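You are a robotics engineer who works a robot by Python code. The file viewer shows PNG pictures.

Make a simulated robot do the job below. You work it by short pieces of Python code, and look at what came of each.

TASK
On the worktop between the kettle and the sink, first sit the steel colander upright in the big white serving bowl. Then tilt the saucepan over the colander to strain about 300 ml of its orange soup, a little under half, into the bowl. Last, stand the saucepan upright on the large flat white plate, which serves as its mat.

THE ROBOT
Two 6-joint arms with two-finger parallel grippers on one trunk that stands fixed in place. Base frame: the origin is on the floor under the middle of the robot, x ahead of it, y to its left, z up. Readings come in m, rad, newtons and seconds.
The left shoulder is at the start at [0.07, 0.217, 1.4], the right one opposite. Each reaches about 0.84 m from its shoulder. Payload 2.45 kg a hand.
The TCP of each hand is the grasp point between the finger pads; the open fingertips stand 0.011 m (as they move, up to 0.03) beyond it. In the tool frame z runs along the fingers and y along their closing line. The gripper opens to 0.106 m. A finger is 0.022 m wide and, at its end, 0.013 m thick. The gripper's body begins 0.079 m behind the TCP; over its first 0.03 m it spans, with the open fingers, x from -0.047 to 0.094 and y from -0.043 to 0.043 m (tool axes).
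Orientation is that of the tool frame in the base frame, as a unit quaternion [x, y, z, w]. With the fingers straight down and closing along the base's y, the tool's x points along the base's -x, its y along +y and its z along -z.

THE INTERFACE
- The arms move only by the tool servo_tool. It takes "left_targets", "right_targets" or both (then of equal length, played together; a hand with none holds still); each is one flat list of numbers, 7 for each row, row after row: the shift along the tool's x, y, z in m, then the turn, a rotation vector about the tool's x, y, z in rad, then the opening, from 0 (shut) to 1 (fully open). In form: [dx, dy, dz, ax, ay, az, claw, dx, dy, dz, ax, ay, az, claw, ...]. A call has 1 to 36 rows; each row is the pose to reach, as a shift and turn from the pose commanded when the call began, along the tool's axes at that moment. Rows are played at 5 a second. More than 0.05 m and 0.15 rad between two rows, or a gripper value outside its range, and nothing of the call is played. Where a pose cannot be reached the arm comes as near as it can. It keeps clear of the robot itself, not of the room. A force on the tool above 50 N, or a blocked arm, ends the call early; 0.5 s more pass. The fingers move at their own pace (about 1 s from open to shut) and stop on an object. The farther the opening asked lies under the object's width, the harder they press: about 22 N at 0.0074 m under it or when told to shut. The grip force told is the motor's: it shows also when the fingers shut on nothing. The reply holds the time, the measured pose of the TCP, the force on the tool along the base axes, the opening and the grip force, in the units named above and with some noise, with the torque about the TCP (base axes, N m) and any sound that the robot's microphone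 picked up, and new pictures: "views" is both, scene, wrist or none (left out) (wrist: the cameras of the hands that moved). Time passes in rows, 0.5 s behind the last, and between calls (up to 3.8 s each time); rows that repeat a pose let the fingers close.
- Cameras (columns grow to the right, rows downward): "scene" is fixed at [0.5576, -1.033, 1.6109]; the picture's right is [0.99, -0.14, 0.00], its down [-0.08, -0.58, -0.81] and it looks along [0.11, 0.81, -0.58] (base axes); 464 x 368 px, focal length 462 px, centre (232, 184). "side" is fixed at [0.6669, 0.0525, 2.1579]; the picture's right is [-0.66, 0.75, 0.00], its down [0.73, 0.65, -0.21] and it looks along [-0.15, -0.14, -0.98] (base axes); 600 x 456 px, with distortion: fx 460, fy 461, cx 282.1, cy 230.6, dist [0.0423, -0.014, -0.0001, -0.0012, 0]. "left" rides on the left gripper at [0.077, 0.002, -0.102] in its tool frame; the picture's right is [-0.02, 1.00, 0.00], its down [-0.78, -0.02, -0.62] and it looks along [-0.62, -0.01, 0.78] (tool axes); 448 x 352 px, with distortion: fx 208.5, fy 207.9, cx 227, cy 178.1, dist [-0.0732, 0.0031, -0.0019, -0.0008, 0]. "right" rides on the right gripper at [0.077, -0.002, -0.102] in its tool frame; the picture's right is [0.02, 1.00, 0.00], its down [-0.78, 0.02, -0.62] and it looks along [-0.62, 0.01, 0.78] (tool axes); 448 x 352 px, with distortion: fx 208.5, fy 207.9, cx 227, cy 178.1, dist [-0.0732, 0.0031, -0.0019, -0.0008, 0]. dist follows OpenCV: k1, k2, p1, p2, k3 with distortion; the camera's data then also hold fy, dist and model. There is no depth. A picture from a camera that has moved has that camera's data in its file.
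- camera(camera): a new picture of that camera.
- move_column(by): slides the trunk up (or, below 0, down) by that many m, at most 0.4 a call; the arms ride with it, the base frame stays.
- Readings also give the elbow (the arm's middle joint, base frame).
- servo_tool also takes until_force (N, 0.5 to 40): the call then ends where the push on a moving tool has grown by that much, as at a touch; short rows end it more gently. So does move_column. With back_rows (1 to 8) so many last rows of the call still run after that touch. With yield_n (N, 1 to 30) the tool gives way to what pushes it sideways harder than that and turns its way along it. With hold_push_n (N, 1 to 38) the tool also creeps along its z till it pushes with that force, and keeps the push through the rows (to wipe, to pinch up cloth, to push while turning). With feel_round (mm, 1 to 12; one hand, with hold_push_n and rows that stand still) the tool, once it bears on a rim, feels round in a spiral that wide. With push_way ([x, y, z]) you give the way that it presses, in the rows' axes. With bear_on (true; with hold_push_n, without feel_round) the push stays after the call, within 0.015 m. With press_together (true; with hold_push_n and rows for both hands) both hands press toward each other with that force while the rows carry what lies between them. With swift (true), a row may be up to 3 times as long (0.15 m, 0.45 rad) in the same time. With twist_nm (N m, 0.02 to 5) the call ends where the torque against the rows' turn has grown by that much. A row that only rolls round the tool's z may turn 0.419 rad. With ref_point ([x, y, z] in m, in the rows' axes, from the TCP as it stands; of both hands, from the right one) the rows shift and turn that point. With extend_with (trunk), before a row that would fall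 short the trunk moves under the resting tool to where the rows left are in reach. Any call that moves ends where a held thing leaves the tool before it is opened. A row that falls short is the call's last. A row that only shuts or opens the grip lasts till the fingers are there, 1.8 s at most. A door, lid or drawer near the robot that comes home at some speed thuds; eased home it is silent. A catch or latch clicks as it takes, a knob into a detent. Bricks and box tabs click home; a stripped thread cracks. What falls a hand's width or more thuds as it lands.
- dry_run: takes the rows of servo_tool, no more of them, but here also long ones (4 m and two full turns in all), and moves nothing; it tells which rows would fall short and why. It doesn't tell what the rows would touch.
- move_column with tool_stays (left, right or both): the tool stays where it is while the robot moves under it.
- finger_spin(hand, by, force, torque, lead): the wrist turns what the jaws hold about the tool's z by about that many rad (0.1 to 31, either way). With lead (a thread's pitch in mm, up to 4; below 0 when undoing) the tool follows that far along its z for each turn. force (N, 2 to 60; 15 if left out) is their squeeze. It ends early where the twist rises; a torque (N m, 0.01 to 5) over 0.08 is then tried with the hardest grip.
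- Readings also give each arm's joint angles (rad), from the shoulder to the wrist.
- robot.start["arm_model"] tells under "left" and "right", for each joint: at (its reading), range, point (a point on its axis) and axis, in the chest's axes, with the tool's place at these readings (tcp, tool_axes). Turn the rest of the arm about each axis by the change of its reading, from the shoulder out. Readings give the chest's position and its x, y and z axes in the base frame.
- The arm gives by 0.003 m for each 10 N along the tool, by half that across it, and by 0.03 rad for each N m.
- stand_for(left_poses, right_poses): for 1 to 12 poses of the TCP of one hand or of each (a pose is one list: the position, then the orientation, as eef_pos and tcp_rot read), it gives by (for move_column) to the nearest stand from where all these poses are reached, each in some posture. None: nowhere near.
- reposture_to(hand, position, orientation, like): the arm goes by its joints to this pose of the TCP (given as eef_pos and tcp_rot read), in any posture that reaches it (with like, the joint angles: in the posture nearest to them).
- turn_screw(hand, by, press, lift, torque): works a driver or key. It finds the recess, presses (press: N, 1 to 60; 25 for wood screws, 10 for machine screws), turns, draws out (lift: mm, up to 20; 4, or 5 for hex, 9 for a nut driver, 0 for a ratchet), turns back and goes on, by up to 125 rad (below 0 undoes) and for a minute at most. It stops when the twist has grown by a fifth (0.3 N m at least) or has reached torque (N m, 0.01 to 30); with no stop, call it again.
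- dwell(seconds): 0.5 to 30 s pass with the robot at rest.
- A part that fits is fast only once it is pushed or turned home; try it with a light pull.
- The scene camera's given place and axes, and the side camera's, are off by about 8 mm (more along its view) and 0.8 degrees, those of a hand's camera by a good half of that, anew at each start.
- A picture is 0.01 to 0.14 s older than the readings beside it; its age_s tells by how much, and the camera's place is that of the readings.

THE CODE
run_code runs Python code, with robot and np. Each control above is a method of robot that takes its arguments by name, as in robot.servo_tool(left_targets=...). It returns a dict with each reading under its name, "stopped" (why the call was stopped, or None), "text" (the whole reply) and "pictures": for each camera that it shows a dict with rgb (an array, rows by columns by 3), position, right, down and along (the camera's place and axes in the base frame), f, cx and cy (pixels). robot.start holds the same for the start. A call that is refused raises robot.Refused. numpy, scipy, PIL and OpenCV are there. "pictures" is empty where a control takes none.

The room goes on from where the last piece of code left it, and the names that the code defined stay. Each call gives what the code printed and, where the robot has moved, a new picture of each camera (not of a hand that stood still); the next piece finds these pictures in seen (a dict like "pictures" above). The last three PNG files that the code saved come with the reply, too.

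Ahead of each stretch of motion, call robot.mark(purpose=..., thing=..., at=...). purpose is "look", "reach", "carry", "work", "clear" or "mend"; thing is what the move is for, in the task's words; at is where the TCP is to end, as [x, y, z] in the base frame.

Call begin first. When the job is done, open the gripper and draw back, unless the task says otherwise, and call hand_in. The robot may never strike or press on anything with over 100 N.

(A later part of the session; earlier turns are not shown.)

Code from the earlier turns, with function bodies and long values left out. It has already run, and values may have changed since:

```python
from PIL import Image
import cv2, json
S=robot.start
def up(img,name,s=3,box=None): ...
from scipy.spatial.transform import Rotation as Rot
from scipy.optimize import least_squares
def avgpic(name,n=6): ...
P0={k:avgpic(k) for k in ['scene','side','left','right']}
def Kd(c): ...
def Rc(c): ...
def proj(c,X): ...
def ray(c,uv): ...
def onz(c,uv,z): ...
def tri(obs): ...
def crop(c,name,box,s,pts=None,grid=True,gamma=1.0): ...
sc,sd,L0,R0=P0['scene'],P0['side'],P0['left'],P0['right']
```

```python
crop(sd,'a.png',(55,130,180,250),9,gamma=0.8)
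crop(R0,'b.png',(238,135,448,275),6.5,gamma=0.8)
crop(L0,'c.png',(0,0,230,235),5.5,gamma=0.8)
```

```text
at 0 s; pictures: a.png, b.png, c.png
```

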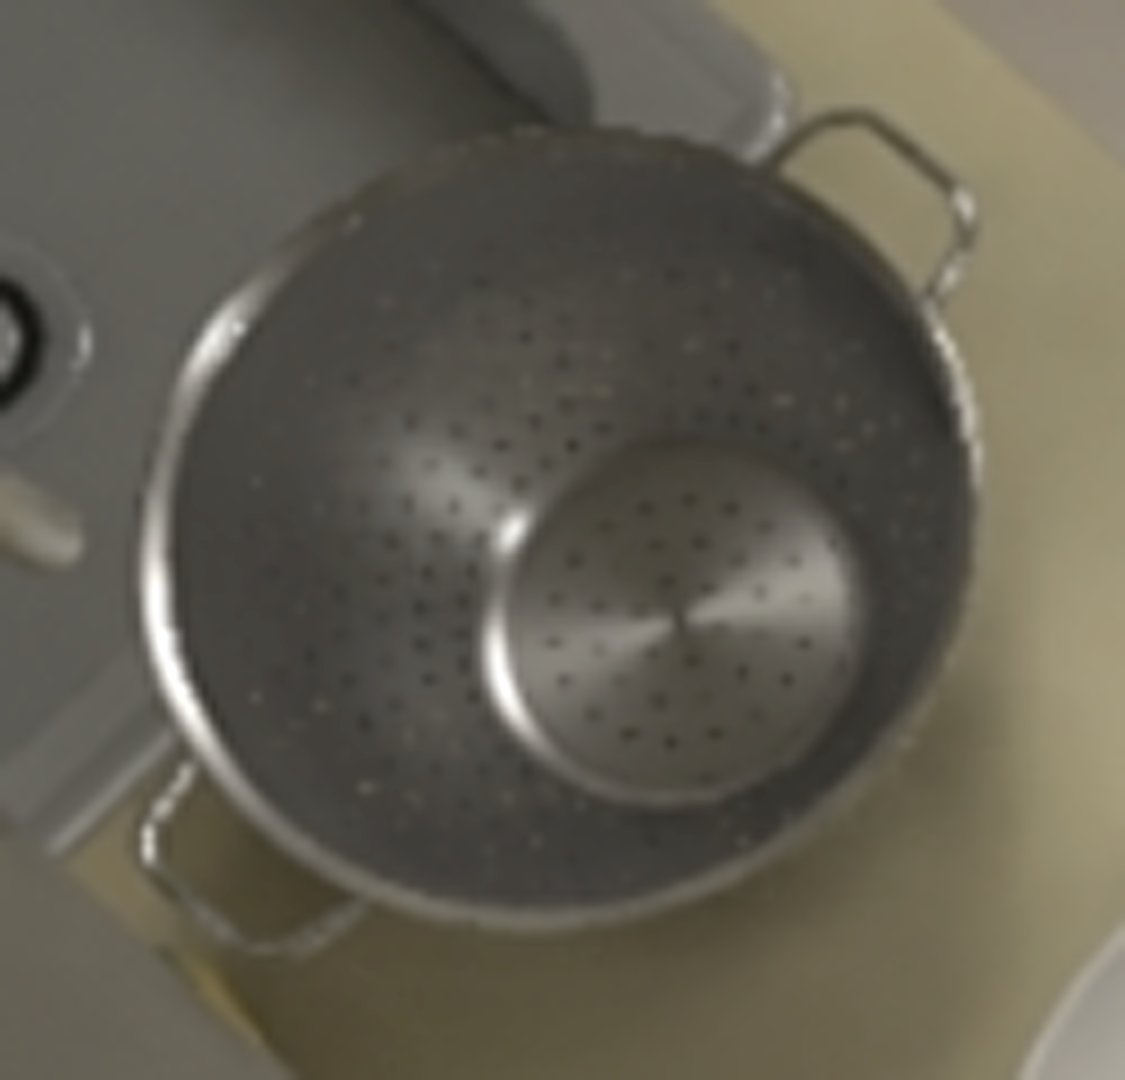

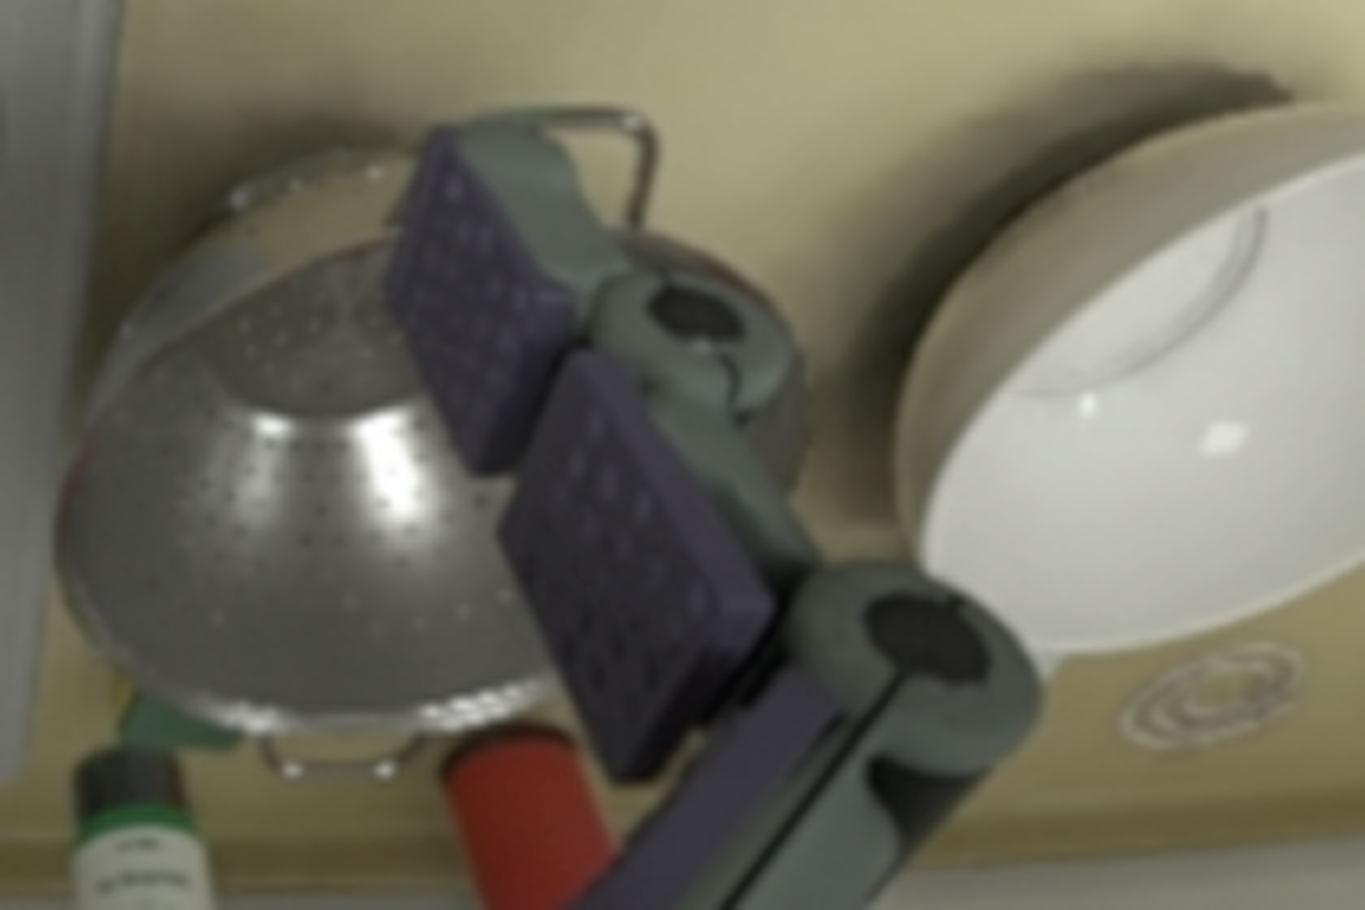

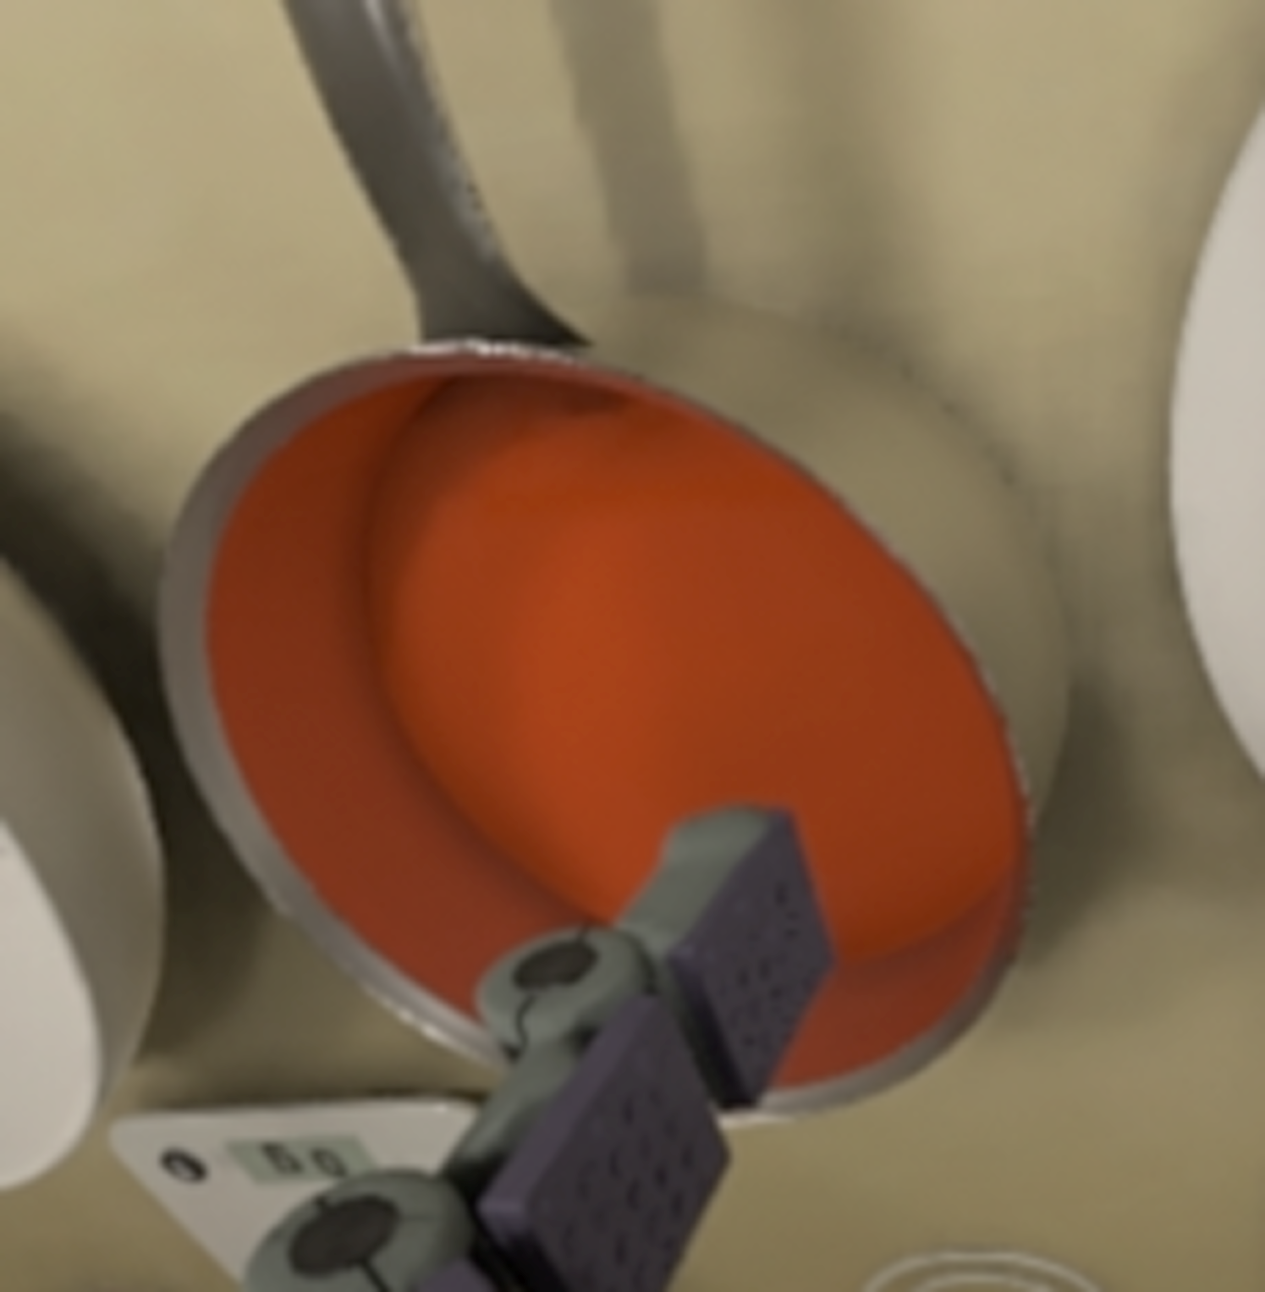

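```python
def cv(pts,box,s): return np.array(pts,float)/s+np.array(box[:2])
A=lambda p:cv(p,(115,80),7); B=lambda p:cv(p,(150,205),5); C=lambda p:cv(p,(165,215),7)
D=lambda p:cv(p,(55,130),9); E=lambda p:cv(p,(238,135),6.5); F=lambda p:cv(p,(0,0),5.5); G=lambda p:cv(p,(0,0),3); H=lambda p:cv(p,(0,0),2.5)
views={'sc':(sc,'scene'),'sd':(sd,'side'),'L0':(L0,'left'),'R0':(R0,'right')}
circ={
'bowl':dict(x0=[0.68,-0.2,1.0,0.12],obs={'sc':A([(443,715),(470,650),(560,570),(700,507),(840,488),(1000,510),(1130,575),(1200,655),(1213,715),(1180,800),(1080,885),(950,933),(820,946),(680,928),(560,875),(475,795)]),
   'sd':B([(72,320),(100,215),(180,115),(320,69),(440,100),(525,190),(559,310),(530,425),(440,520),(310,556),(190,525),(100,430)]),
   'R0':E([(922,545),(950,460),(1030,355),(1150,255),(1260,195),(1350,160),(1100,652),(1230,622),(1350,567)])}),
'pan':dict(x0=[0.68,0.08,1.0,0.088],obs={'sc':A([(541,335),(570,282),(660,232),(780,215),(900,238),(970,283),(990,325),(960,385),(870,432),(750,447),(640,430),(565,385)]),
   'sd':B([(506,670),(530,580),(590,512),(680,485),(770,507),(840,580),(862,660),(810,800),(700,853),(600,828),(530,755)]),
   'L0':F([(158,620),(185,495),(260,400),(380,350),(480,340),(620,368),(760,440),(880,545),(980,680),(1030,830),(1020,960),(950,1060),(860,1103),(760,1118),(480,1065),(350,980),(240,860),(175,730)])}),
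'soup':dict(x0=[0.68,0.08,0.95,0.08],obs={'sc':A([(620,395),(650,365),(710,348),(780,344),(850,353),(905,372),(938,392)]),
   'L0':F([(440,385),(385,450),(364,560),(385,690),(450,800),(530,880),(590,920),(860,965),(940,940),(1000,885)])}),
'plate':dict(x0=[0.62,0.33,0.93,0.135],obs={'sc':A([(324,210),(355,150),(450,95),(600,69),(750,82),(860,128),(906,190),(360,275),(440,320),(520,337)]),
   'sd':B([(839,940),(865,825),(950,710),(1060,667),(1310,780),(1364,950),(1330,1090),(1230,1192),(1110,1223),(980,1187),(875,1075)]),
   'L0':G([(722,3),(665,120),(639,255),(660,385),(740,480),(880,526),(1100,460),(1200,360),(1270,230),(1287,120),(1260,5)])}),
'plate_in':dict(x0=[0.62,0.33,0.91,0.075],obs={'sc':A([(450,235),(475,195),(540,163),(620,151),(700,160),(760,185),(470,275),(520,297)]),
   'sd':B([(1245,935),(1225,1015),(1170,1075),(1100,1092),(1020,1070),(1225,865)]),
   'L0':G([(772,265),(800,165),(880,78),(980,47),(1080,85),(1123,195),(1090,305),(1010,390),(910,416),(815,375)])}),
'col':dict(x0=[0.69,-0.49,1.03,0.12],obs={'sc':C([(222,450),(250,330),(340,205),(500,115),(690,91),(880,118),(1050,205),(1170,330),(1220,480),(1185,630),(1060,765),(900,843),(720,866),(540,830),(370,735),(260,600)]),
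   'sd':D([(141,580),(175,385),(280,240),(420,152),(570,127),(720,148),(860,230),(950,350),(980,490),(940,680),(830,820),(680,905),(530,929),(370,898),(230,800),(165,700)]),
   'R0':E([(55,530),(90,430),(190,325),(320,255),(640,228),(740,275),(800,360),(806,440),(80,620),(170,705),(330,738),(470,722)])}),
'bowl_in':dict(x0=[0.68,-0.2,0.92,0.055],obs={'sc':A([(653,905),(680,850),(750,805),(830,791),(910,803),(980,845),(1007,895)]),
   'sd':B([(228,325),(260,250),(340,216),(420,248),(449,325),(415,405),(335,437),(260,405)]),
   'R0':E([(1265,215),(1245,280),(1180,350),(1100,388),(1030,394)])}),
}
pts={
'colc':dict(x0=[0.69,-0.49,0.92],obs={'sc':C((703,706)),'sd':D((681,623))}),
'btn':dict(x0=[0.87,-0.19,0.92],obs={'sc':G((951,612)),'L0':F((183,1165)),'sd':B((62,573))}),
'htip':dict(x0=[0.43,0.075,1.0],obs={'sc':A((95,369)),'sd':B((1012,275))}),
'spin':dict(x0=[0.98,0.1,0.9],obs={'sc':G((974,425)),'sd':B((322,1138)),'L0':G((540,713))},w=0.3),
'drain':dict(x0=[0.75,-0.8,0.75],obs={'sd':H((126,421)),'R0':G((508,508))}),
'ch1':dict(x0=[0.54,-0.5,1.02],obs={'sc':C((105,515)),'sd':D((912,158))},w=0.5),
'ch2':dict(x0=[0.84,-0.5,1.02],obs={'sc':C((1295,360)),'sd':D((198,908)),'R0':E((338,770))},w=0.5),
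}
camnames=['scene','side','left','right']
def corr(c,d):
    R=Rc(c); c2=dict(c); c2['position']=c['position']+d[:3]@R
    R2=Rot.from_rotvec(d[3:]).as_matrix().T@R
    c2['right'],c2['down'],c2['along']=R2; return c2
th=np.linspace(0,2*np.pi,721)
def cpts(p,n=None):
    t=th if n is None else np.linspace(0,2*np.pi,n)
    return np.c_[p[0]+p[3]*np.cos(t),p[1]+p[3]*np.sin(t),np.full(len(t),p[2])]
def cres(c,p,uv):
    X=onz(c,uv,p[2]); a=np.arctan2(X[:,1]-p[1],X[:,0]-p[0])
    f=lambda a:proj(c,np.c_[p[0]+p[3]*np.cos(a),p[1]+p[3]*np.sin(a),np.full(len(a),p[2])])
    q=f(a);t=f(a+1e-3)-q;t/=np.linalg.norm(t,axis=1)[:,None]
    e=uv-q; return e[:,0]*t[:,1]-e[:,1]*t[:,0]
known=[]
def BA(verbose=True):
    x0=np.r_[np.zeros(24),np.concatenate([v['x0'] for v in circ.values()]),np.concatenate([v['x0'] for v in pts.values()])]
    def unpack(x):
        d={n:x[6*i:6*i+6] for i,n in enumerate(camnames)};i=24;cs={};ps={}
        for k in circ: cs[k]=x[i:i+4];i+=4
        for k in pts: ps[k]=x[i:i+3];i+=3
        return d,cs,ps
    def res(x,rep=False):
        d,cs,ps=unpack(x);r=[]
        V={k:corr(c,d[n]) for k,(c,n) in views.items()}
        for n in camnames:
            s=1 if n in('scene','side') else 0.55
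            r+=[d[n][:3]/(np.array([0.005,0.005,0.008])*s),d[n][3:]/(0.009*s)]
        for k,v in circ.items():
            for vn,uv in v['obs'].items():
                e=cres(V[vn],cs[k],uv); r.append(e/0.6)
                if rep: print(' ',k,vn,round(e.mean(),2),round(e.std(),2))
        for k,v in pts.items():
            for vn,uv in v['obs'].items():
                e=proj(V[vn],ps[k])[0]-uv; r.append(e/0.6*v.get('w',1))
                if rep: print(' ',k,vn,e)
        for vn,X,uv,s in known:
            e=proj(V[vn],X)[0]-uv; r.append(e/s)
            if rep: print('  known',vn,e)
        for a,b in [('pan','soup'),('plate','plate_in'),('bowl','bowl_in')]: r.append((cs[a][:2]-cs[b][:2])/0.0005)
        r.append((cs['col'][:2]-ps['colc'][:2])/0.0005)
        return np.concatenate(r)
    o=least_squares(res,x0,x_scale=0.01,loss='soft_l1',f_scale=2)
    sig=np.sqrt(np.diag(np.linalg.inv(o.jac.T@o.jac)))
    d,cs,ps=unpack(o.x);sd_,scs,sps=unpack(sig)
    if verbose: res(o.x,True)
    for n in d: print(n,d[n])
    for k in cs: print(k,cs[k],scs[k])
    for k in ps: print(k,ps[k])
    return d,cs,ps
dC,CS,PS=BA()
```

```text
bowl sc 0.18 0.5
  bowl sd -0.1 0.39
  bowl R0 -0.15 0.22
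  pan sc 0.12 0.36
  pan sd 0.07 0.25
  pan L0 -0.03 0.7
  soup sc 0.2 0.71
  soup L0 -0.07 0.44
  plate sc 0.02 0.33
  plate sd 0.08 0.43
  plate L0 -0.09 0.88
  plate_in sc -0.11 0.13
  plate_in sd -0.04 0.33
  plate_in L0 0.08 0.53
  col sc -0.28 0.61
  col sd 0.08 0.25
  col R0 0.14 0.34
  bowl_in sc 0.15 0.19
  bowl_in sd -0.1 0.26
  bowl_in R0 -0.09 0.29
  colc sc [-0.1248  0.0147]
  colc sd [ 0.1478 -0.2552]
  btn sc [-1.1548  0.5859]
  btn L0 [-0.1353  0.4272]
  btn sd [-0.2827  0.7855]
  htip sc [-0.2214 -0.0162]
  htip sd [-0.1396  0.1668]
  spin sc [-0.1586  1.553 ]
  spin sd [ 0.4853 -0.7716]
  spin L0 [0.7616 1.7655]
  drain sd [-0.3169 -0.122 ]
  drain R0 [ 0.3271 -0.2484]
  ch1 sc [0.522  0.0066]
  ch1 sd [ 0.5851 -0.5988]
  ch2 sc [-0.0311  0.0934]
  ch2 sd [-0.0569  0.0128]
  ch2 R0 [0.1196 0.0588]
scene [ 0.0029  0.0022  0.0034 -0.0198 -0.0103  0.0057]
side [ 0.0022 -0.0004 -0.0048 -0.0014 -0.0027 -0.0003]
left [-0.0012  0.0002  0.0044  0.0045 -0.0048 -0.0037]
right [ 0.0009 -0.0004 -0.0059  0.0108  0.0016  0.0012]
bowl [ 0.6705 -0.1823  0.9814  0.125 ] [0.0027 0.0022 0.0031 0.0006]
pan [0.6797 0.0789 0.9724 0.0895] [0.0029 0.0024 0.0033 0.0005]
soup [0.6803 0.0792 0.9138 0.085 ] [0.003  0.0025 0.0035 0.0007]
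plate [0.6388 0.3309 0.9041 0.1356] [0.0033 0.0031 0.0037 0.0008]
plate_in [0.6385 0.3311 0.8863 0.0782] [0.0033 0.0031 0.0039 0.0005]
col [ 0.6851 -0.5046  1.0076  0.1209] [0.0027 0.0023 0.0031 0.0006]
bowl_in [ 0.6702 -0.1827  0.8952  0.0608] [0.0028 0.0022 0.0035 0.0006]
colc [ 0.6852 -0.5046  0.9006]
btn [ 0.8671 -0.2018  0.8994]
htip [0.4198 0.0758 0.9772]
spin [0.9799 0.0959 0.8804]
drain [ 0.7894 -0.8641  0.7025]
ch1 [ 0.5368 -0.5084  1.0051]
ch2 [ 0.8334 -0.5001  1.0047]
at 0 s; pictures: none, as the robot has not moved
```

```python
V={k:corr(c,dC[n]) for k,(c,n) in views.items()}
def pose(r,h): return np.array(r[h+'_eef_pos'],float),Rot.from_quat(r[h+'_tcp_rot'])
def onplane(c,uv,p0,n):
    v=ray(c,uv); t=((np.array(p0)-c['position'])@n)/(v@n); return c['position']+v*t[:,None]
pL,RL=pose(S,'left'); pR,RR=pose(S,'right')
for nm,c in (('raw',L0),('corr',V['L0'])):
  for sgn,uv in [(-1,[(430,443),(455,522),(413,603),(365,520),(352,545),(397,630),(338,745),(280,668)]),(1,[(952,437),(927,517),(972,597),(1022,512),(1033,537),(988,625),(1050,738),(1107,660)])]:
    X=onplane(c,G(uv),pL+RL.apply([0,sgn*0.053,0]),RL.apply([0,1,0]))
    print(nm,sgn,RL.inv().apply(X-pL)[:,[0,2]].round(4).tolist())
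# cabinet mirror plane
print('bowl image',onz(V['sd'],H((395,822)),0.98),'cab edge',[onz(V['sd'],H((565,952)),z) for z in (1.35,1.45,1.55)])
# handle outline
print('handle side L',onz(V['sd'],B([(785,513),(812,490),(840,455),(880,405),(920,352),(960,305),(995,275)]),0.972))
print('handle side R',onz(V['sd'],B([(822,545),(832,515),(860,482),(905,437),(950,385),(990,340),(1025,295)]),0.972))
print('handle scene top',onplane(V['sc'],A([(540,365),(490,358),(440,352),(380,355),(300,358),(200,357),(120,352)]),[0,0.077,0],np.array([0,1,0])))
print('handle scene bot',onplane(V['sc'],A([(550,408),(500,387),(440,385),(380,396),(300,402),(200,398),(120,388)]),[0,0.077,0],np.array([0,1,0])))
print('handle L0 a',onplane(V['L0'],F([(283,0),(330,120),(385,230),(415,290),(422,335)]),[0,0.077,0],np.array([0,1,0])))
print('handle L0 b',onplane(V['L0'],F([(405,0),(450,120),(495,230),(535,300),(590,342)]),[0,0.077,0],np.array([0,1,0])))
print('edge',onz(V['sd'],B([(480,0),(850,315),(1340,745)]),0.88),onz(V['sc'],G([(463,300),(463,700),(464,1100)]),0.88))
crop(sc,'a.png',(150,0,250,100),11,gamma=0.7)
crop(sc,'b.png',(0,170,140,368),6.5,gamma=0.7)
```

```text
raw -1 [[0.0107, 0.0148], [-0.0113, 0.0153], [-0.0097, -0.0137], [0.0145, -0.0179], [0.0139, -0.024], [-0.0086, -0.0221], [-0.0071, -0.0483], [0.0131, -0.0494]]
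raw 1 [[0.018, 0.0009], [-0.002, 0.0021], [-0.0007, -0.0235], [0.0215, -0.028], [0.0204, -0.0327], [-0.0002, -0.0308], [0.0011, -0.0539], [0.0192, -0.055]]
corr -1 [[0.0107, 0.0139], [-0.0105, 0.0145], [-0.0094, -0.0132], [0.014, -0.0173], [0.0133, -0.0232], [-0.0084, -0.0213], [-0.0073, -0.0465], [0.0123, -0.0477]]
corr 1 [[0.0133, 0.0087], [-0.0074, 0.0101], [-0.0059, -0.0168], [0.0171, -0.0216], [0.016, -0.0265], [-0.0053, -0.0244], [-0.0039, -0.0485], [0.0148, -0.0497]]
bowl image [[ 0.8757 -0.1786  0.98  ]] cab edge [array([[0.7951, 0.0402, 1.35  ]]), array([[0.7792, 0.0419, 1.45  ]]), array([[0.7633, 0.0437, 1.55  ]])]
handle side L [[0.589  0.0672 0.972 ]
 [0.5711 0.07   0.972 ]
 [0.5481 0.0692 0.972 ]
 [0.5151 0.068  0.972 ]
 [0.4806 0.0659 0.972 ]
 [0.4481 0.0657 0.972 ]
 [0.424  0.0693 0.972 ]]
handle side R [[0.5886 0.0918 0.972 ]
 [0.5738 0.0858 0.972 ]
 [0.5517 0.0857 0.972 ]
 [0.519  0.0882 0.972 ]
 [0.4833 0.0884 0.972 ]
 [0.4518 0.089  0.972 ]
 [0.4217 0.0876 0.972 ]]
handle scene top [[0.5907 0.077  0.9633]
 [0.5714 0.077  0.9682]
 [0.5523 0.077  0.9725]
 [0.5291 0.077  0.9732]
 [0.4983 0.077  0.9745]
 [0.4605 0.077  0.9783]
 [0.4307 0.077  0.9831]]
handle scene bot [[0.5934 0.077  0.9435]
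 [0.5744 0.077  0.9548]
 [0.5511 0.077  0.9578]
 [0.5274 0.077  0.9549]
 [0.4963 0.077  0.9549]
 [0.4582 0.077  0.9601]
 [0.4285 0.077  0.9673]]
handle L0 a [[0.5418 0.077  0.9742]
 [0.5575 0.077  0.9725]
 [0.5731 0.077  0.9682]
 [0.5823 0.077  0.9658]
 [0.5889 0.077  0.9682]]
handle L0 b [[0.5407 0.077  0.9427]
 [0.5584 0.077  0.9399]
 [0.5761 0.077  0.9363]
 [0.5888 0.077  0.93  ]
 [0.5989 0.077  0.914 ]]
edge [[ 0.4794 -0.2539  0.88  ]
 [ 0.4764  0.0241  0.88  ]
 [ 0.4779  0.3706  0.88  ]] [[ 0.4777  0.4616  0.88  ]
 [ 0.479  -0.2269  0.88  ]
 [ 0.4802 -0.5667  0.88  ]]
at 0 s; pictures: a.png, b.png
```

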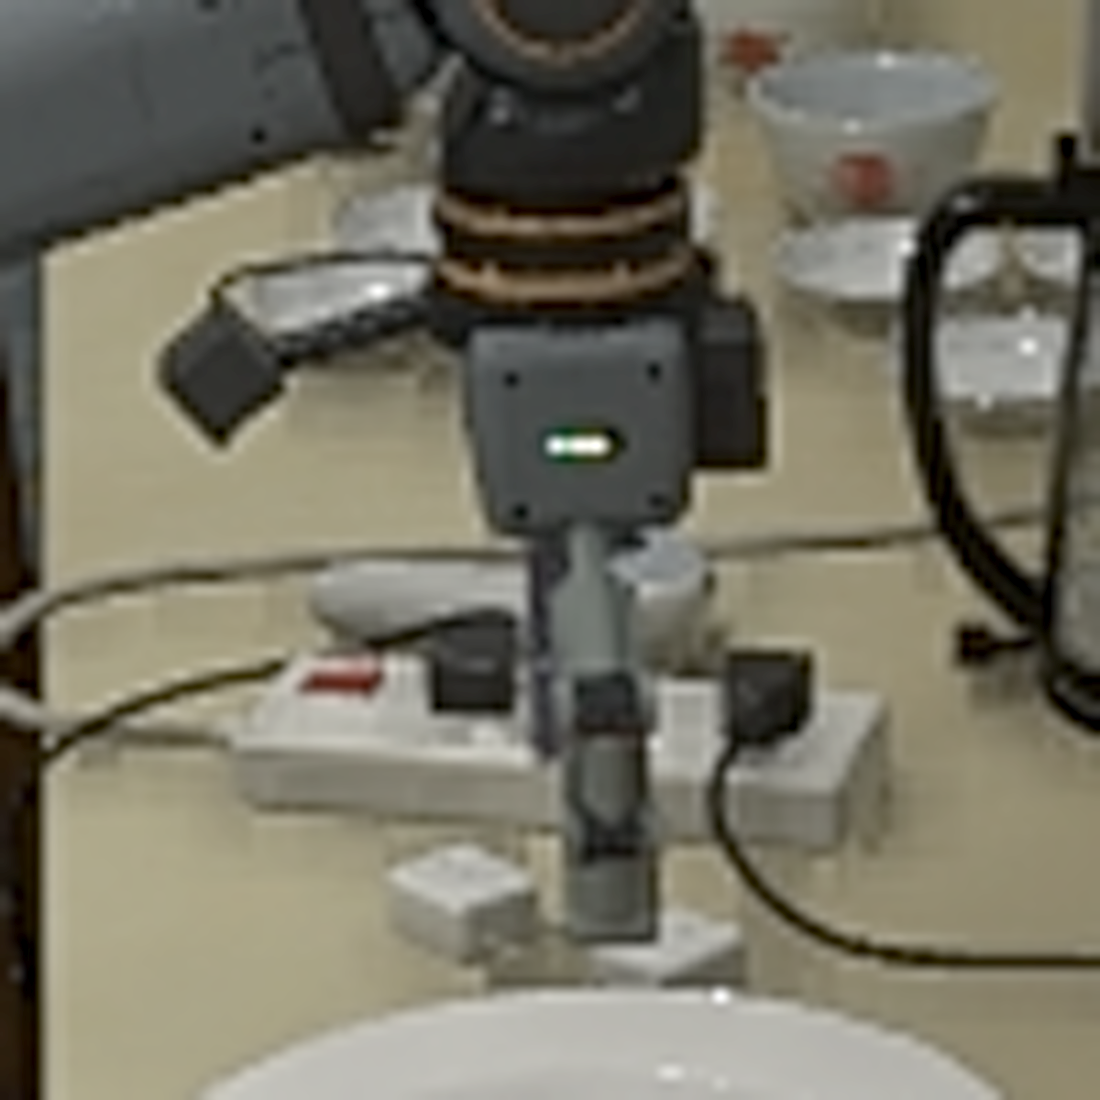

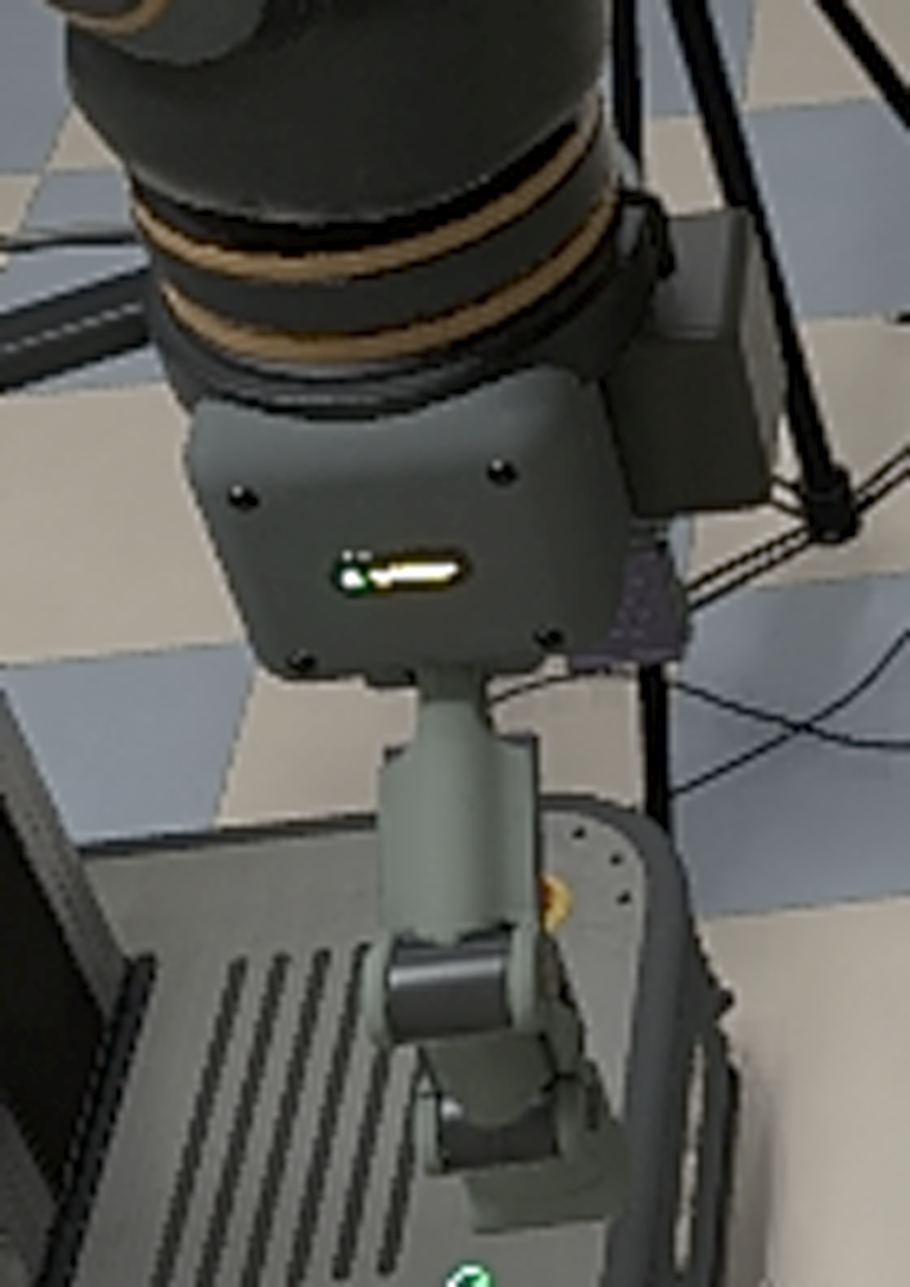

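```python
known.clear()
T=lambda p,R,v:p+R.apply(v)
known+= [('sc',T(pL,RL,[0,-0.064,0.011]),cv((612,938),(150,0),11),1.0),
 ('sc',T(pR,RR,[0,-0.064,0.011]),cv((541,1226),(0,170),6.5),2.0),
 ('L0',T(pL,RL,[0.011,-0.053,0.011]),F((790,812)),1.5),('L0',T(pL,RL,[-0.011,-0.053,0.011]),F((835,960)),1.5),
 ('L0',T(pL,RL,[0.011,0.053,0.011]),G((952,436)),1.5),('L0',T(pL,RL,[-0.011,0.053,0.011]),G((926,517)),1.5),
 ('R0',T(pR,RR,[0.011,-0.053,0.011]),G((402,455)),1.5),('R0',T(pR,RR,[-0.011,-0.053,0.011]),G((426,536)),1.5),
 ('R0',T(pR,RR,[0.011,0.053,0.011]),E((435,128)),1.5),('R0',T(pR,RR,[-0.011,0.053,0.011]),E((382,295)),1.5)]
dC,CS,PS=BA()
V={k:corr(c,dC[n]) for k,(c,n) in views.items()}
AM=S['arm_model']
ch0=np.array(S['chest position']); chR=np.array(S['chest axes']).T
def fk(h,q,dz=0,full=False):
    m=AM[h]; R=np.eye(3); t=np.zeros(3); P=[]
    for i in range(7):
        a=np.array(m['axis'][i]); p=np.array(m['point'][i])
        P.append(R@p+t)
        if i==2: continue
        Ri=Rot.from_rotvec(a/np.linalg.norm(a)*(q[i]-m['at'][i])).as_matrix()
        t=R@(p-Ri@p)+t; R=R@Ri
    c=ch0+[0,0,dz]
    pos=c+chR@(R@np.array(m['tcp'])+t); Rt=chR@R@np.array(m['tool_axes']).T
    if full: return pos,Rot.from_matrix(Rt),c+np.array(P)@chR.T
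    return pos,Rot.from_matrix(Rt)
idx=[0,1,3,4,5,6]
def ik(h,p,R,q0,dz=0,bounded=True):
    rg=np.array(AM[h]['range'])[idx]
    def f(x):
        q=np.zeros(7);q[idx]=x;pp,RRr=fk(h,q,dz);return np.r_[pp-p,0.2*(RRr*R.inv()).as_rotvec()]
    x0=np.array(q0,float)[idx]
    if bounded: o=least_squares(f,np.clip(x0,rg[:,0]+1e-4,rg[:,1]-1e-4),bounds=(rg[:,0],rg[:,1]),max_nfev=60)
    else: o=least_squares(f,x0,method='lm',max_nfev=200)
    q=np.zeros(7);q[idx]=o.x;return q,np.linalg.norm(o.fun)
for h in('left','right'): print(fk(h,S[h+'_joint angles'])[0],S[h+'_eef_pos'])
```

```text
bowl sc 0.19 0.51
  bowl sd -0.05 0.38
  bowl R0 -0.3 0.25
  pan sc 0.12 0.39
  pan sd 0.11 0.25
  pan L0 -0.04 0.71
  soup sc 0.19 0.72
  soup L0 -0.07 0.45
  plate sc 0.02 0.35
  plate sd 0.09 0.42
  plate L0 -0.11 0.87
  plate_in sc -0.1 0.13
  plate_in sd -0.03 0.34
  plate_in L0 0.08 0.53
  col sc -0.34 0.64
  col sd 0.07 0.24
  col R0 0.23 0.43
  bowl_in sc 0.16 0.2
  bowl_in sd -0.11 0.23
  bowl_in R0 -0.12 0.34
  colc sc [-0.0855  0.0465]
  colc sd [ 0.1008 -0.3114]
  btn sc [-1.0977  0.4705]
  btn L0 [-0.0947  0.3454]
  btn sd [-0.3639  0.679 ]
  htip sc [-0.2499 -0.0178]
  htip sd [-0.1571  0.188 ]
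  spin sc [-0.1013  1.4537]
  spin sd [ 0.459  -0.8246]
  spin L0 [0.7923 1.6943]
  drain sd [-0.1593 -0.0632]
  drain R0 [ 0.1632 -0.1249]
  ch1 sc [0.5054 0.0059]
  ch1 sd [ 0.5661 -0.5804]
  ch2 sc [-0.0633  0.0063]
  ch2 sd [0.0357 0.0694]
  ch2 R0 [-0.0957  0.0808]
  known sc [0.0687 0.1729]
  known sc [ 0.4483 -0.9551]
  known L0 [-0.6313 -0.422 ]
  known L0 [-0.1979  1.1216]
  known L0 [-0.104  -0.7834]
  known L0 [0.6768 1.2137]
  known R0 [ 1.2118 -0.6429]
  known R0 [ 0.9882 -0.0633]
  known R0 [-1.1656 -0.8785]
  known R0 [-0.7687  0.4675]
scene [ 0.0036  0.0032  0.0108 -0.0179 -0.0104  0.0066]
side [-0.0002 -0.0008  0.0012 -0.0033 -0.0012 -0.0001]
left [-0.0023  0.0017  0.0049  0.0045 -0.0045 -0.0027]
right [ 0.0041 -0.0018  0.0006  0.006   0.006   0.0025]
bowl [ 0.6713 -0.1811  0.9816  0.1244] [0.001  0.001  0.0012 0.0004]
pan [0.6805 0.0785 0.9736 0.0891] [0.0009 0.0008 0.0011 0.0003]
soup [0.6812 0.0788 0.9152 0.0847] [0.001  0.0009 0.0015 0.0006]
plate [0.64   0.3294 0.906  0.135 ] [0.0011 0.001  0.0016 0.0006]
plate_in [0.6397 0.3296 0.8883 0.0778] [0.0011 0.001  0.0018 0.0005]
col [ 0.6857 -0.5015  1.0071  0.1201] [0.0012 0.001  0.0013 0.0003]
bowl_in [ 0.6711 -0.1815  0.8964  0.0604] [0.001  0.0011 0.0015 0.0005]
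colc [ 0.6858 -0.5015  0.901 ]
btn [ 0.8667 -0.2007  0.9007]
htip [0.4223 0.0756 0.9783]
spin [0.979  0.0954 0.8822]
drain [ 0.7888 -0.8551  0.7075]
ch1 [ 0.5383 -0.5052  1.0048]
ch2 [ 0.833  -0.497   1.0043]
[0.639  0.2159 1.0779] [0.6404, 0.2147, 1.0757]
[ 0.4415 -0.6707  1.1966] [0.4437, -0.6724, 1.1929]
at 0 s; pictures: none, as the robot has not moved
```

```python
def prof(sil,c0,zs):
    for z in zs:
        print(round(z,3),[round(np.linalg.norm(onz(V[k],uv,z)[:,:2]-c0[:2],axis=1).min(),4) for k,uv in sil])
print('colander')
prof([('sc',C([(340,722),(400,800),(470,865),(560,908),(700,932),(850,905),(960,855),(1040,800),(1100,735)])),('R0',E([(80,430),(100,370),(150,290),(230,205),(300,165),(380,148)]))],CS['col'],np.arange(0.89,1.01,0.01))
print('bowl')
prof([('sc',A([(470,805),(520,880),(600,962),(700,1015),(820,1038),(950,1018),(1060,960),(1140,880),(1190,800)])),('R0',E([(905,540),(895,450),(925,350),(1000,240),(1100,165),(1220,117),(1330,103)])),('L0',F([(0,550),(70,650),(135,760),(163,900),(145,1020),(110,1100)]))],CS['bowl'],np.arange(0.885,0.99,0.01))
def rimR(az,tilt,flip=False):
    # tool y along the outward radius (leaning), z down and inward
    u=np.array([np.cos(az),np.sin(az),0]); z=-u*np.sin(tilt)+np.array([0,0,-1])*np.cos(tilt)
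    y=u*np.cos(tilt)+np.array([0,0,-1])*np.sin(tilt)
    if flip:y=-y
    return Rot.from_matrix(np.c_[np.cross(y,z),y,z]),u
q0=np.array(S['right_joint angles'])
for azd in (120,135,150,210):
    R,u=rimR(np.radians(azd),np.radians(18),azd>180)
    q=q0
    for nm,p in [('pre',CS['col'][:3]+u*0.135+[0,0,0.07]),('grasp',CS['col'][:3]+u*0.116),('carry',np.r_[CS['bowl'][:2],1.14]+u*0.116),('set',np.r_[CS['bowl'][:2],1.02]+u*0.116)]:
        q,e=ik('right',p,R,q); print(azd,nm,q.round(2),round(e,4),fk('right',q,full=True)[2][3].round(2))
```

```text
colander
0.89 [np.float64(0.0598), np.float64(0.0642)]
0.9 [np.float64(0.0665), np.float64(0.071)]
0.91 [np.float64(0.0732), np.float64(0.0779)]
0.92 [np.float64(0.0789), np.float64(0.0844)]
0.93 [np.float64(0.0848), np.float64(0.0892)]
0.94 [np.float64(0.0908), np.float64(0.0945)]
0.95 [np.float64(0.0965), np.float64(0.1002)]
0.96 [np.float64(0.1015), np.float64(0.1048)]
0.97 [np.float64(0.1065), np.float64(0.1084)]
0.98 [np.float64(0.1097), np.float64(0.1111)]
0.99 [np.float64(0.113), np.float64(0.1145)]
1.0 [np.float64(0.1167), np.float64(0.1187)]
bowl
0.885 [np.float64(0.0584), np.float64(0.0549), np.float64(0.0568)]
0.895 [np.float64(0.0694), np.float64(0.0672), np.float64(0.0687)]
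0.905 [np.float64(0.0805), np.float64(0.0796), np.float64(0.0806)]
0.915 [np.float64(0.0905), np.float64(0.0907), np.float64(0.0927)]
0.925 [np.float64(0.0985), np.float64(0.0998), np.float64(0.102)]
0.935 [np.float64(0.106), np.float64(0.109), np.float64(0.1093)]
0.945 [np.float64(0.1109), np.float64(0.1156), np.float64(0.1144)]
0.955 [np.float64(0.1154), np.float64(0.1217), np.float64(0.1185)]
0.965 [np.float64(0.1202), np.float64(0.1234), np.float64(0.1217)]
0.975 [np.float64(0.1229), np.float64(0.1272), np.float64(0.1244)]
0.985 [np.float64(0.1269), np.float64(0.133), np.float64(0.1295)]
120 pre [-0.92  2.57  0.    1.56  2.31 -0.33 -0.33] 0.0728 [ 0.29 -0.38  1.53]
120 grasp [-1.12  2.57  0.    1.43  2.6  -0.21 -0.63] 0.0833 [ 0.31 -0.38  1.48]
120 carry [-0.58  2.57  0.    2.13  1.73  0.07  0.36] 0.2289 [ 0.23 -0.38  1.59]
120 set [-0.86  2.57  0.    2.04  2.12  0.24 -0.1 ] 0.2465 [ 0.28 -0.38  1.54]
135 pre [-0.92  2.57  0.    1.57  2.19 -0.35 -0.48] 0.0371 [ 0.29 -0.38  1.53]
135 grasp [-1.13  2.57  0.    1.43  2.48 -0.21 -0.76] 0.0513 [ 0.31 -0.38  1.48]
135 carry [-0.57  2.57  0.    2.16  2.3   0.06 -0.47] 0.1973 [ 0.23 -0.38  1.6 ]
135 set [-0.87  2.57  0.    2.06  2.27  0.25 -0.51] 0.2152 [ 0.28 -0.38  1.54]
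150 pre [-0.94  2.57  0.    1.53  2.23 -0.4  -0.76] 0.0022 [ 0.29 -0.38  1.52]
150 grasp [-1.15  2.57  0.    1.4   2.49 -0.24 -1.01] 0.0205 [ 0.31 -0.38  1.47]
150 carry [-0.57  2.57  0.    2.17  2.7   0.06 -1.12] 0.164 [ 0.23 -0.38  1.6 ]
150 set [-0.88  2.57  0.    2.07  2.34  0.26 -0.84] 0.1823 [ 0.28 -0.38  1.54]
210 pre [-1.02  2.28  0.    1.13  2.86 -0.65  0.45] 0.0321 [ 0.25 -0.44  1.48]
210 grasp [-1.15  2.36  0.    1.19  2.86 -0.44  0.54] 0.0601 [ 0.28 -0.43  1.46]
210 carry [-0.63  2.57  0.    1.95  2.86 -0.2   0.88] 0.0627 [ 0.24 -0.38  1.58]
210 set [-0.99  2.57  0.    1.79  1.19  0.22  2.49] 0.0804 [ 0.3  -0.38  1.51]
at 0 s; pictures: none, as the robot has not moved
```

```python
rng=np.random.default_rng(0)
def allik(h,p,R,dz=0,n=25):
    rg=np.array(AM[h]['range']);out=[]
    for i in range(n):
        q,e=ik(h,p,R,rng.uniform(rg[:,0],rg[:,1]),dz)
        if e<1e-3 and not any(np.abs(q-o).max()<0.05 for o in out): out.append(q)
    return out
import time;t0=time.time()
print('start',[q.round(2) for q in allik('right',pR,RR)])
for azd,fl in ((135,0),(150,0),(210,1),(210,0)):
    R,u=rimR(np.radians(azd),np.radians(20),fl)
    for nm,p in [('pre',CS['col'][:3]+u*0.135+[0,0,0.07]),('grasp',CS['col'][:3]+u*0.116),('carry',np.r_[CS['bowl'][:2],1.13]+u*0.116),('set',np.r_[CS['bowl'][:2],1.02]+u*0.116)]:
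        print(azd,fl,nm,[q.round(2).tolist() for q in allik('right',p,R,n=14)])
print(time.time()-t0)
```

```text
start [array([ 0.84,  1.03,  0.  ,  0.86,  0.66, -1.92, -0.64]), array([-0.79,  2.11,  0.  ,  0.86,  2.45, -1.26, -0.63])]
135 0 pre [[0.51, 0.39, 0.0, 1.47, 0.13, -1.72, -0.89]]
135 0 grasp [[0.51, 0.36, 0.0, 1.26, 0.1, -1.5, -0.91]]
135 0 carry []
135 0 set []
150 0 pre [[-0.94, 2.57, 0.0, 1.56, 2.1, -0.37, -0.64], [0.4, 0.57, 0.0, 1.56, 0.4, -1.65, -1.1], [-0.94, 2.57, 0.0, 1.56, -1.04, 0.37, 2.5]]
150 0 grasp [[0.41, 0.49, 0.0, 1.34, 0.32, -1.45, -1.16]]
150 0 carry []
150 0 set [[0.34, -0.4, 0.0, 1.54, -0.57, -1.58, -1.06]]
210 1 pre [[0.73, 0.8, 0.0, 0.8, 0.87, -1.52, 0.53]]
210 1 grasp [[0.87, 0.68, 0.0, 0.45, 0.75, -1.32, 0.38]]
210 1 carry [[0.49, 0.22, 0.0, 1.75, 0.41, -1.92, 1.18]]
210 1 set [[0.33, 0.19, 0.0, 1.61, 0.36, -1.63, 1.09]]
210 0 pre [[0.73, 0.8, 0.0, 0.8, 0.87, -1.52, -2.61]]
210 0 grasp [[0.87, 0.68, 0.0, 0.45, 0.75, -1.32, -2.76]]
210 0 carry [[0.49, 0.22, 0.0, 1.75, 0.41, -1.92, -1.96]]
210 0 set [[0.33, 0.19, 0.0, 1.61, 0.36, -1.63, -2.05]]
8.75735855102539
at 0 s; pictures: none, as the robot has not moved
```

```python
Rg,ug=rimR(np.radians(150),np.radians(20))
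pg=CS['col'][:3]+ug*0.116
ppre=pg-Rg.apply([0,0,0.11])
qpre,e=ik('right',ppre,Rg,[0.4,0.57,0,1.56,0.4,-1.65,-1.1]);print(ppre,qpre,e)
for s in np.linspace(0,1,11):
    p,R,P=fk('right',q0+(qpre-q0)*s,full=True);print(round(s,1),p,R.apply([0,0,1]).round(2),P[3].round(2),P[5].round(2))
def rows_rel(p0,R0_,poses):
    out=[]
    for p,R,g in poses: out+=list(R0_.inv().apply(p-p0))+list((R0_.inv()*R).as_rotvec())+[g]
    return [float(x) for x in out]
print(robot.dry_run(right_targets=rows_rel(pR,RR,[(ppre,Rg,0.5)]))['text'])
print(robot.stand_for(right_poses=[list(pg)+list(Rg.as_quat())])['text'])
print('tap',tri([(V['sd'],H((152,470))),(V['R0'],G((470,900)))]))
```

```text
[ 0.5526 -0.4247  1.1105] [ 0.3868  0.6226  0.      1.6805  0.4565 -1.7498 -1.0392] 2.776103506209115e-11
0.0 [ 0.4415 -0.6707  1.1966] [ 0.  0. -1.] [ 0.19 -0.48  1.49] [ 0.44 -0.67  1.41]
0.1 [ 0.3921 -0.6794  1.1673] [-0.06  0.03 -1.  ] [ 0.16 -0.49  1.47] [ 0.41 -0.69  1.38]
0.2 [ 0.3567 -0.6751  1.1336] [-0.11  0.06 -0.99] [ 0.13 -0.51  1.44] [ 0.38 -0.69  1.35]
0.3 [ 0.3373 -0.6606  1.0988] [-0.15  0.08 -0.99] [ 0.11 -0.51  1.41] [ 0.37 -0.68  1.31]
0.4 [ 0.3346 -0.6383  1.0667] [-0.16  0.08 -0.98] [ 0.09 -0.51  1.37] [ 0.37 -0.66  1.28]
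0.5 [ 0.348  -0.61    1.0408] [-0.15  0.07 -0.99] [ 0.09 -0.51  1.33] [ 0.38 -0.62  1.25]
0.6 [ 0.3758 -0.5774  1.0247] [-0.12  0.03 -0.99] [ 0.09 -0.5   1.29] [ 0.4  -0.58  1.24]
0.7 [ 0.4149 -0.5414  1.0217] [-0.05 -0.01 -1.  ] [ 0.11 -0.48  1.26] [ 0.43 -0.54  1.24]
0.8 [ 0.461  -0.5032  1.0344] [ 0.05 -0.06 -1.  ] [ 0.13 -0.45  1.23] [ 0.45 -0.49  1.25]
0.9 [ 0.5088 -0.4639  1.0641] [ 0.17 -0.12 -0.98] [ 0.16 -0.42  1.2 ] [ 0.47 -0.44  1.28]
1.0 [ 0.5526 -0.4247  1.1105] [ 0.3  -0.17 -0.94] [ 0.19 -0.39  1.19] [ 0.49 -0.39  1.31]
every row is in reach
by: -0.1
tap (array([ 0.7718, -0.6893,  1.0896]), [array([-36.4, -34.4]), array([ 55.2, -25.7])])
at 0 s; pictures: scene, side
```

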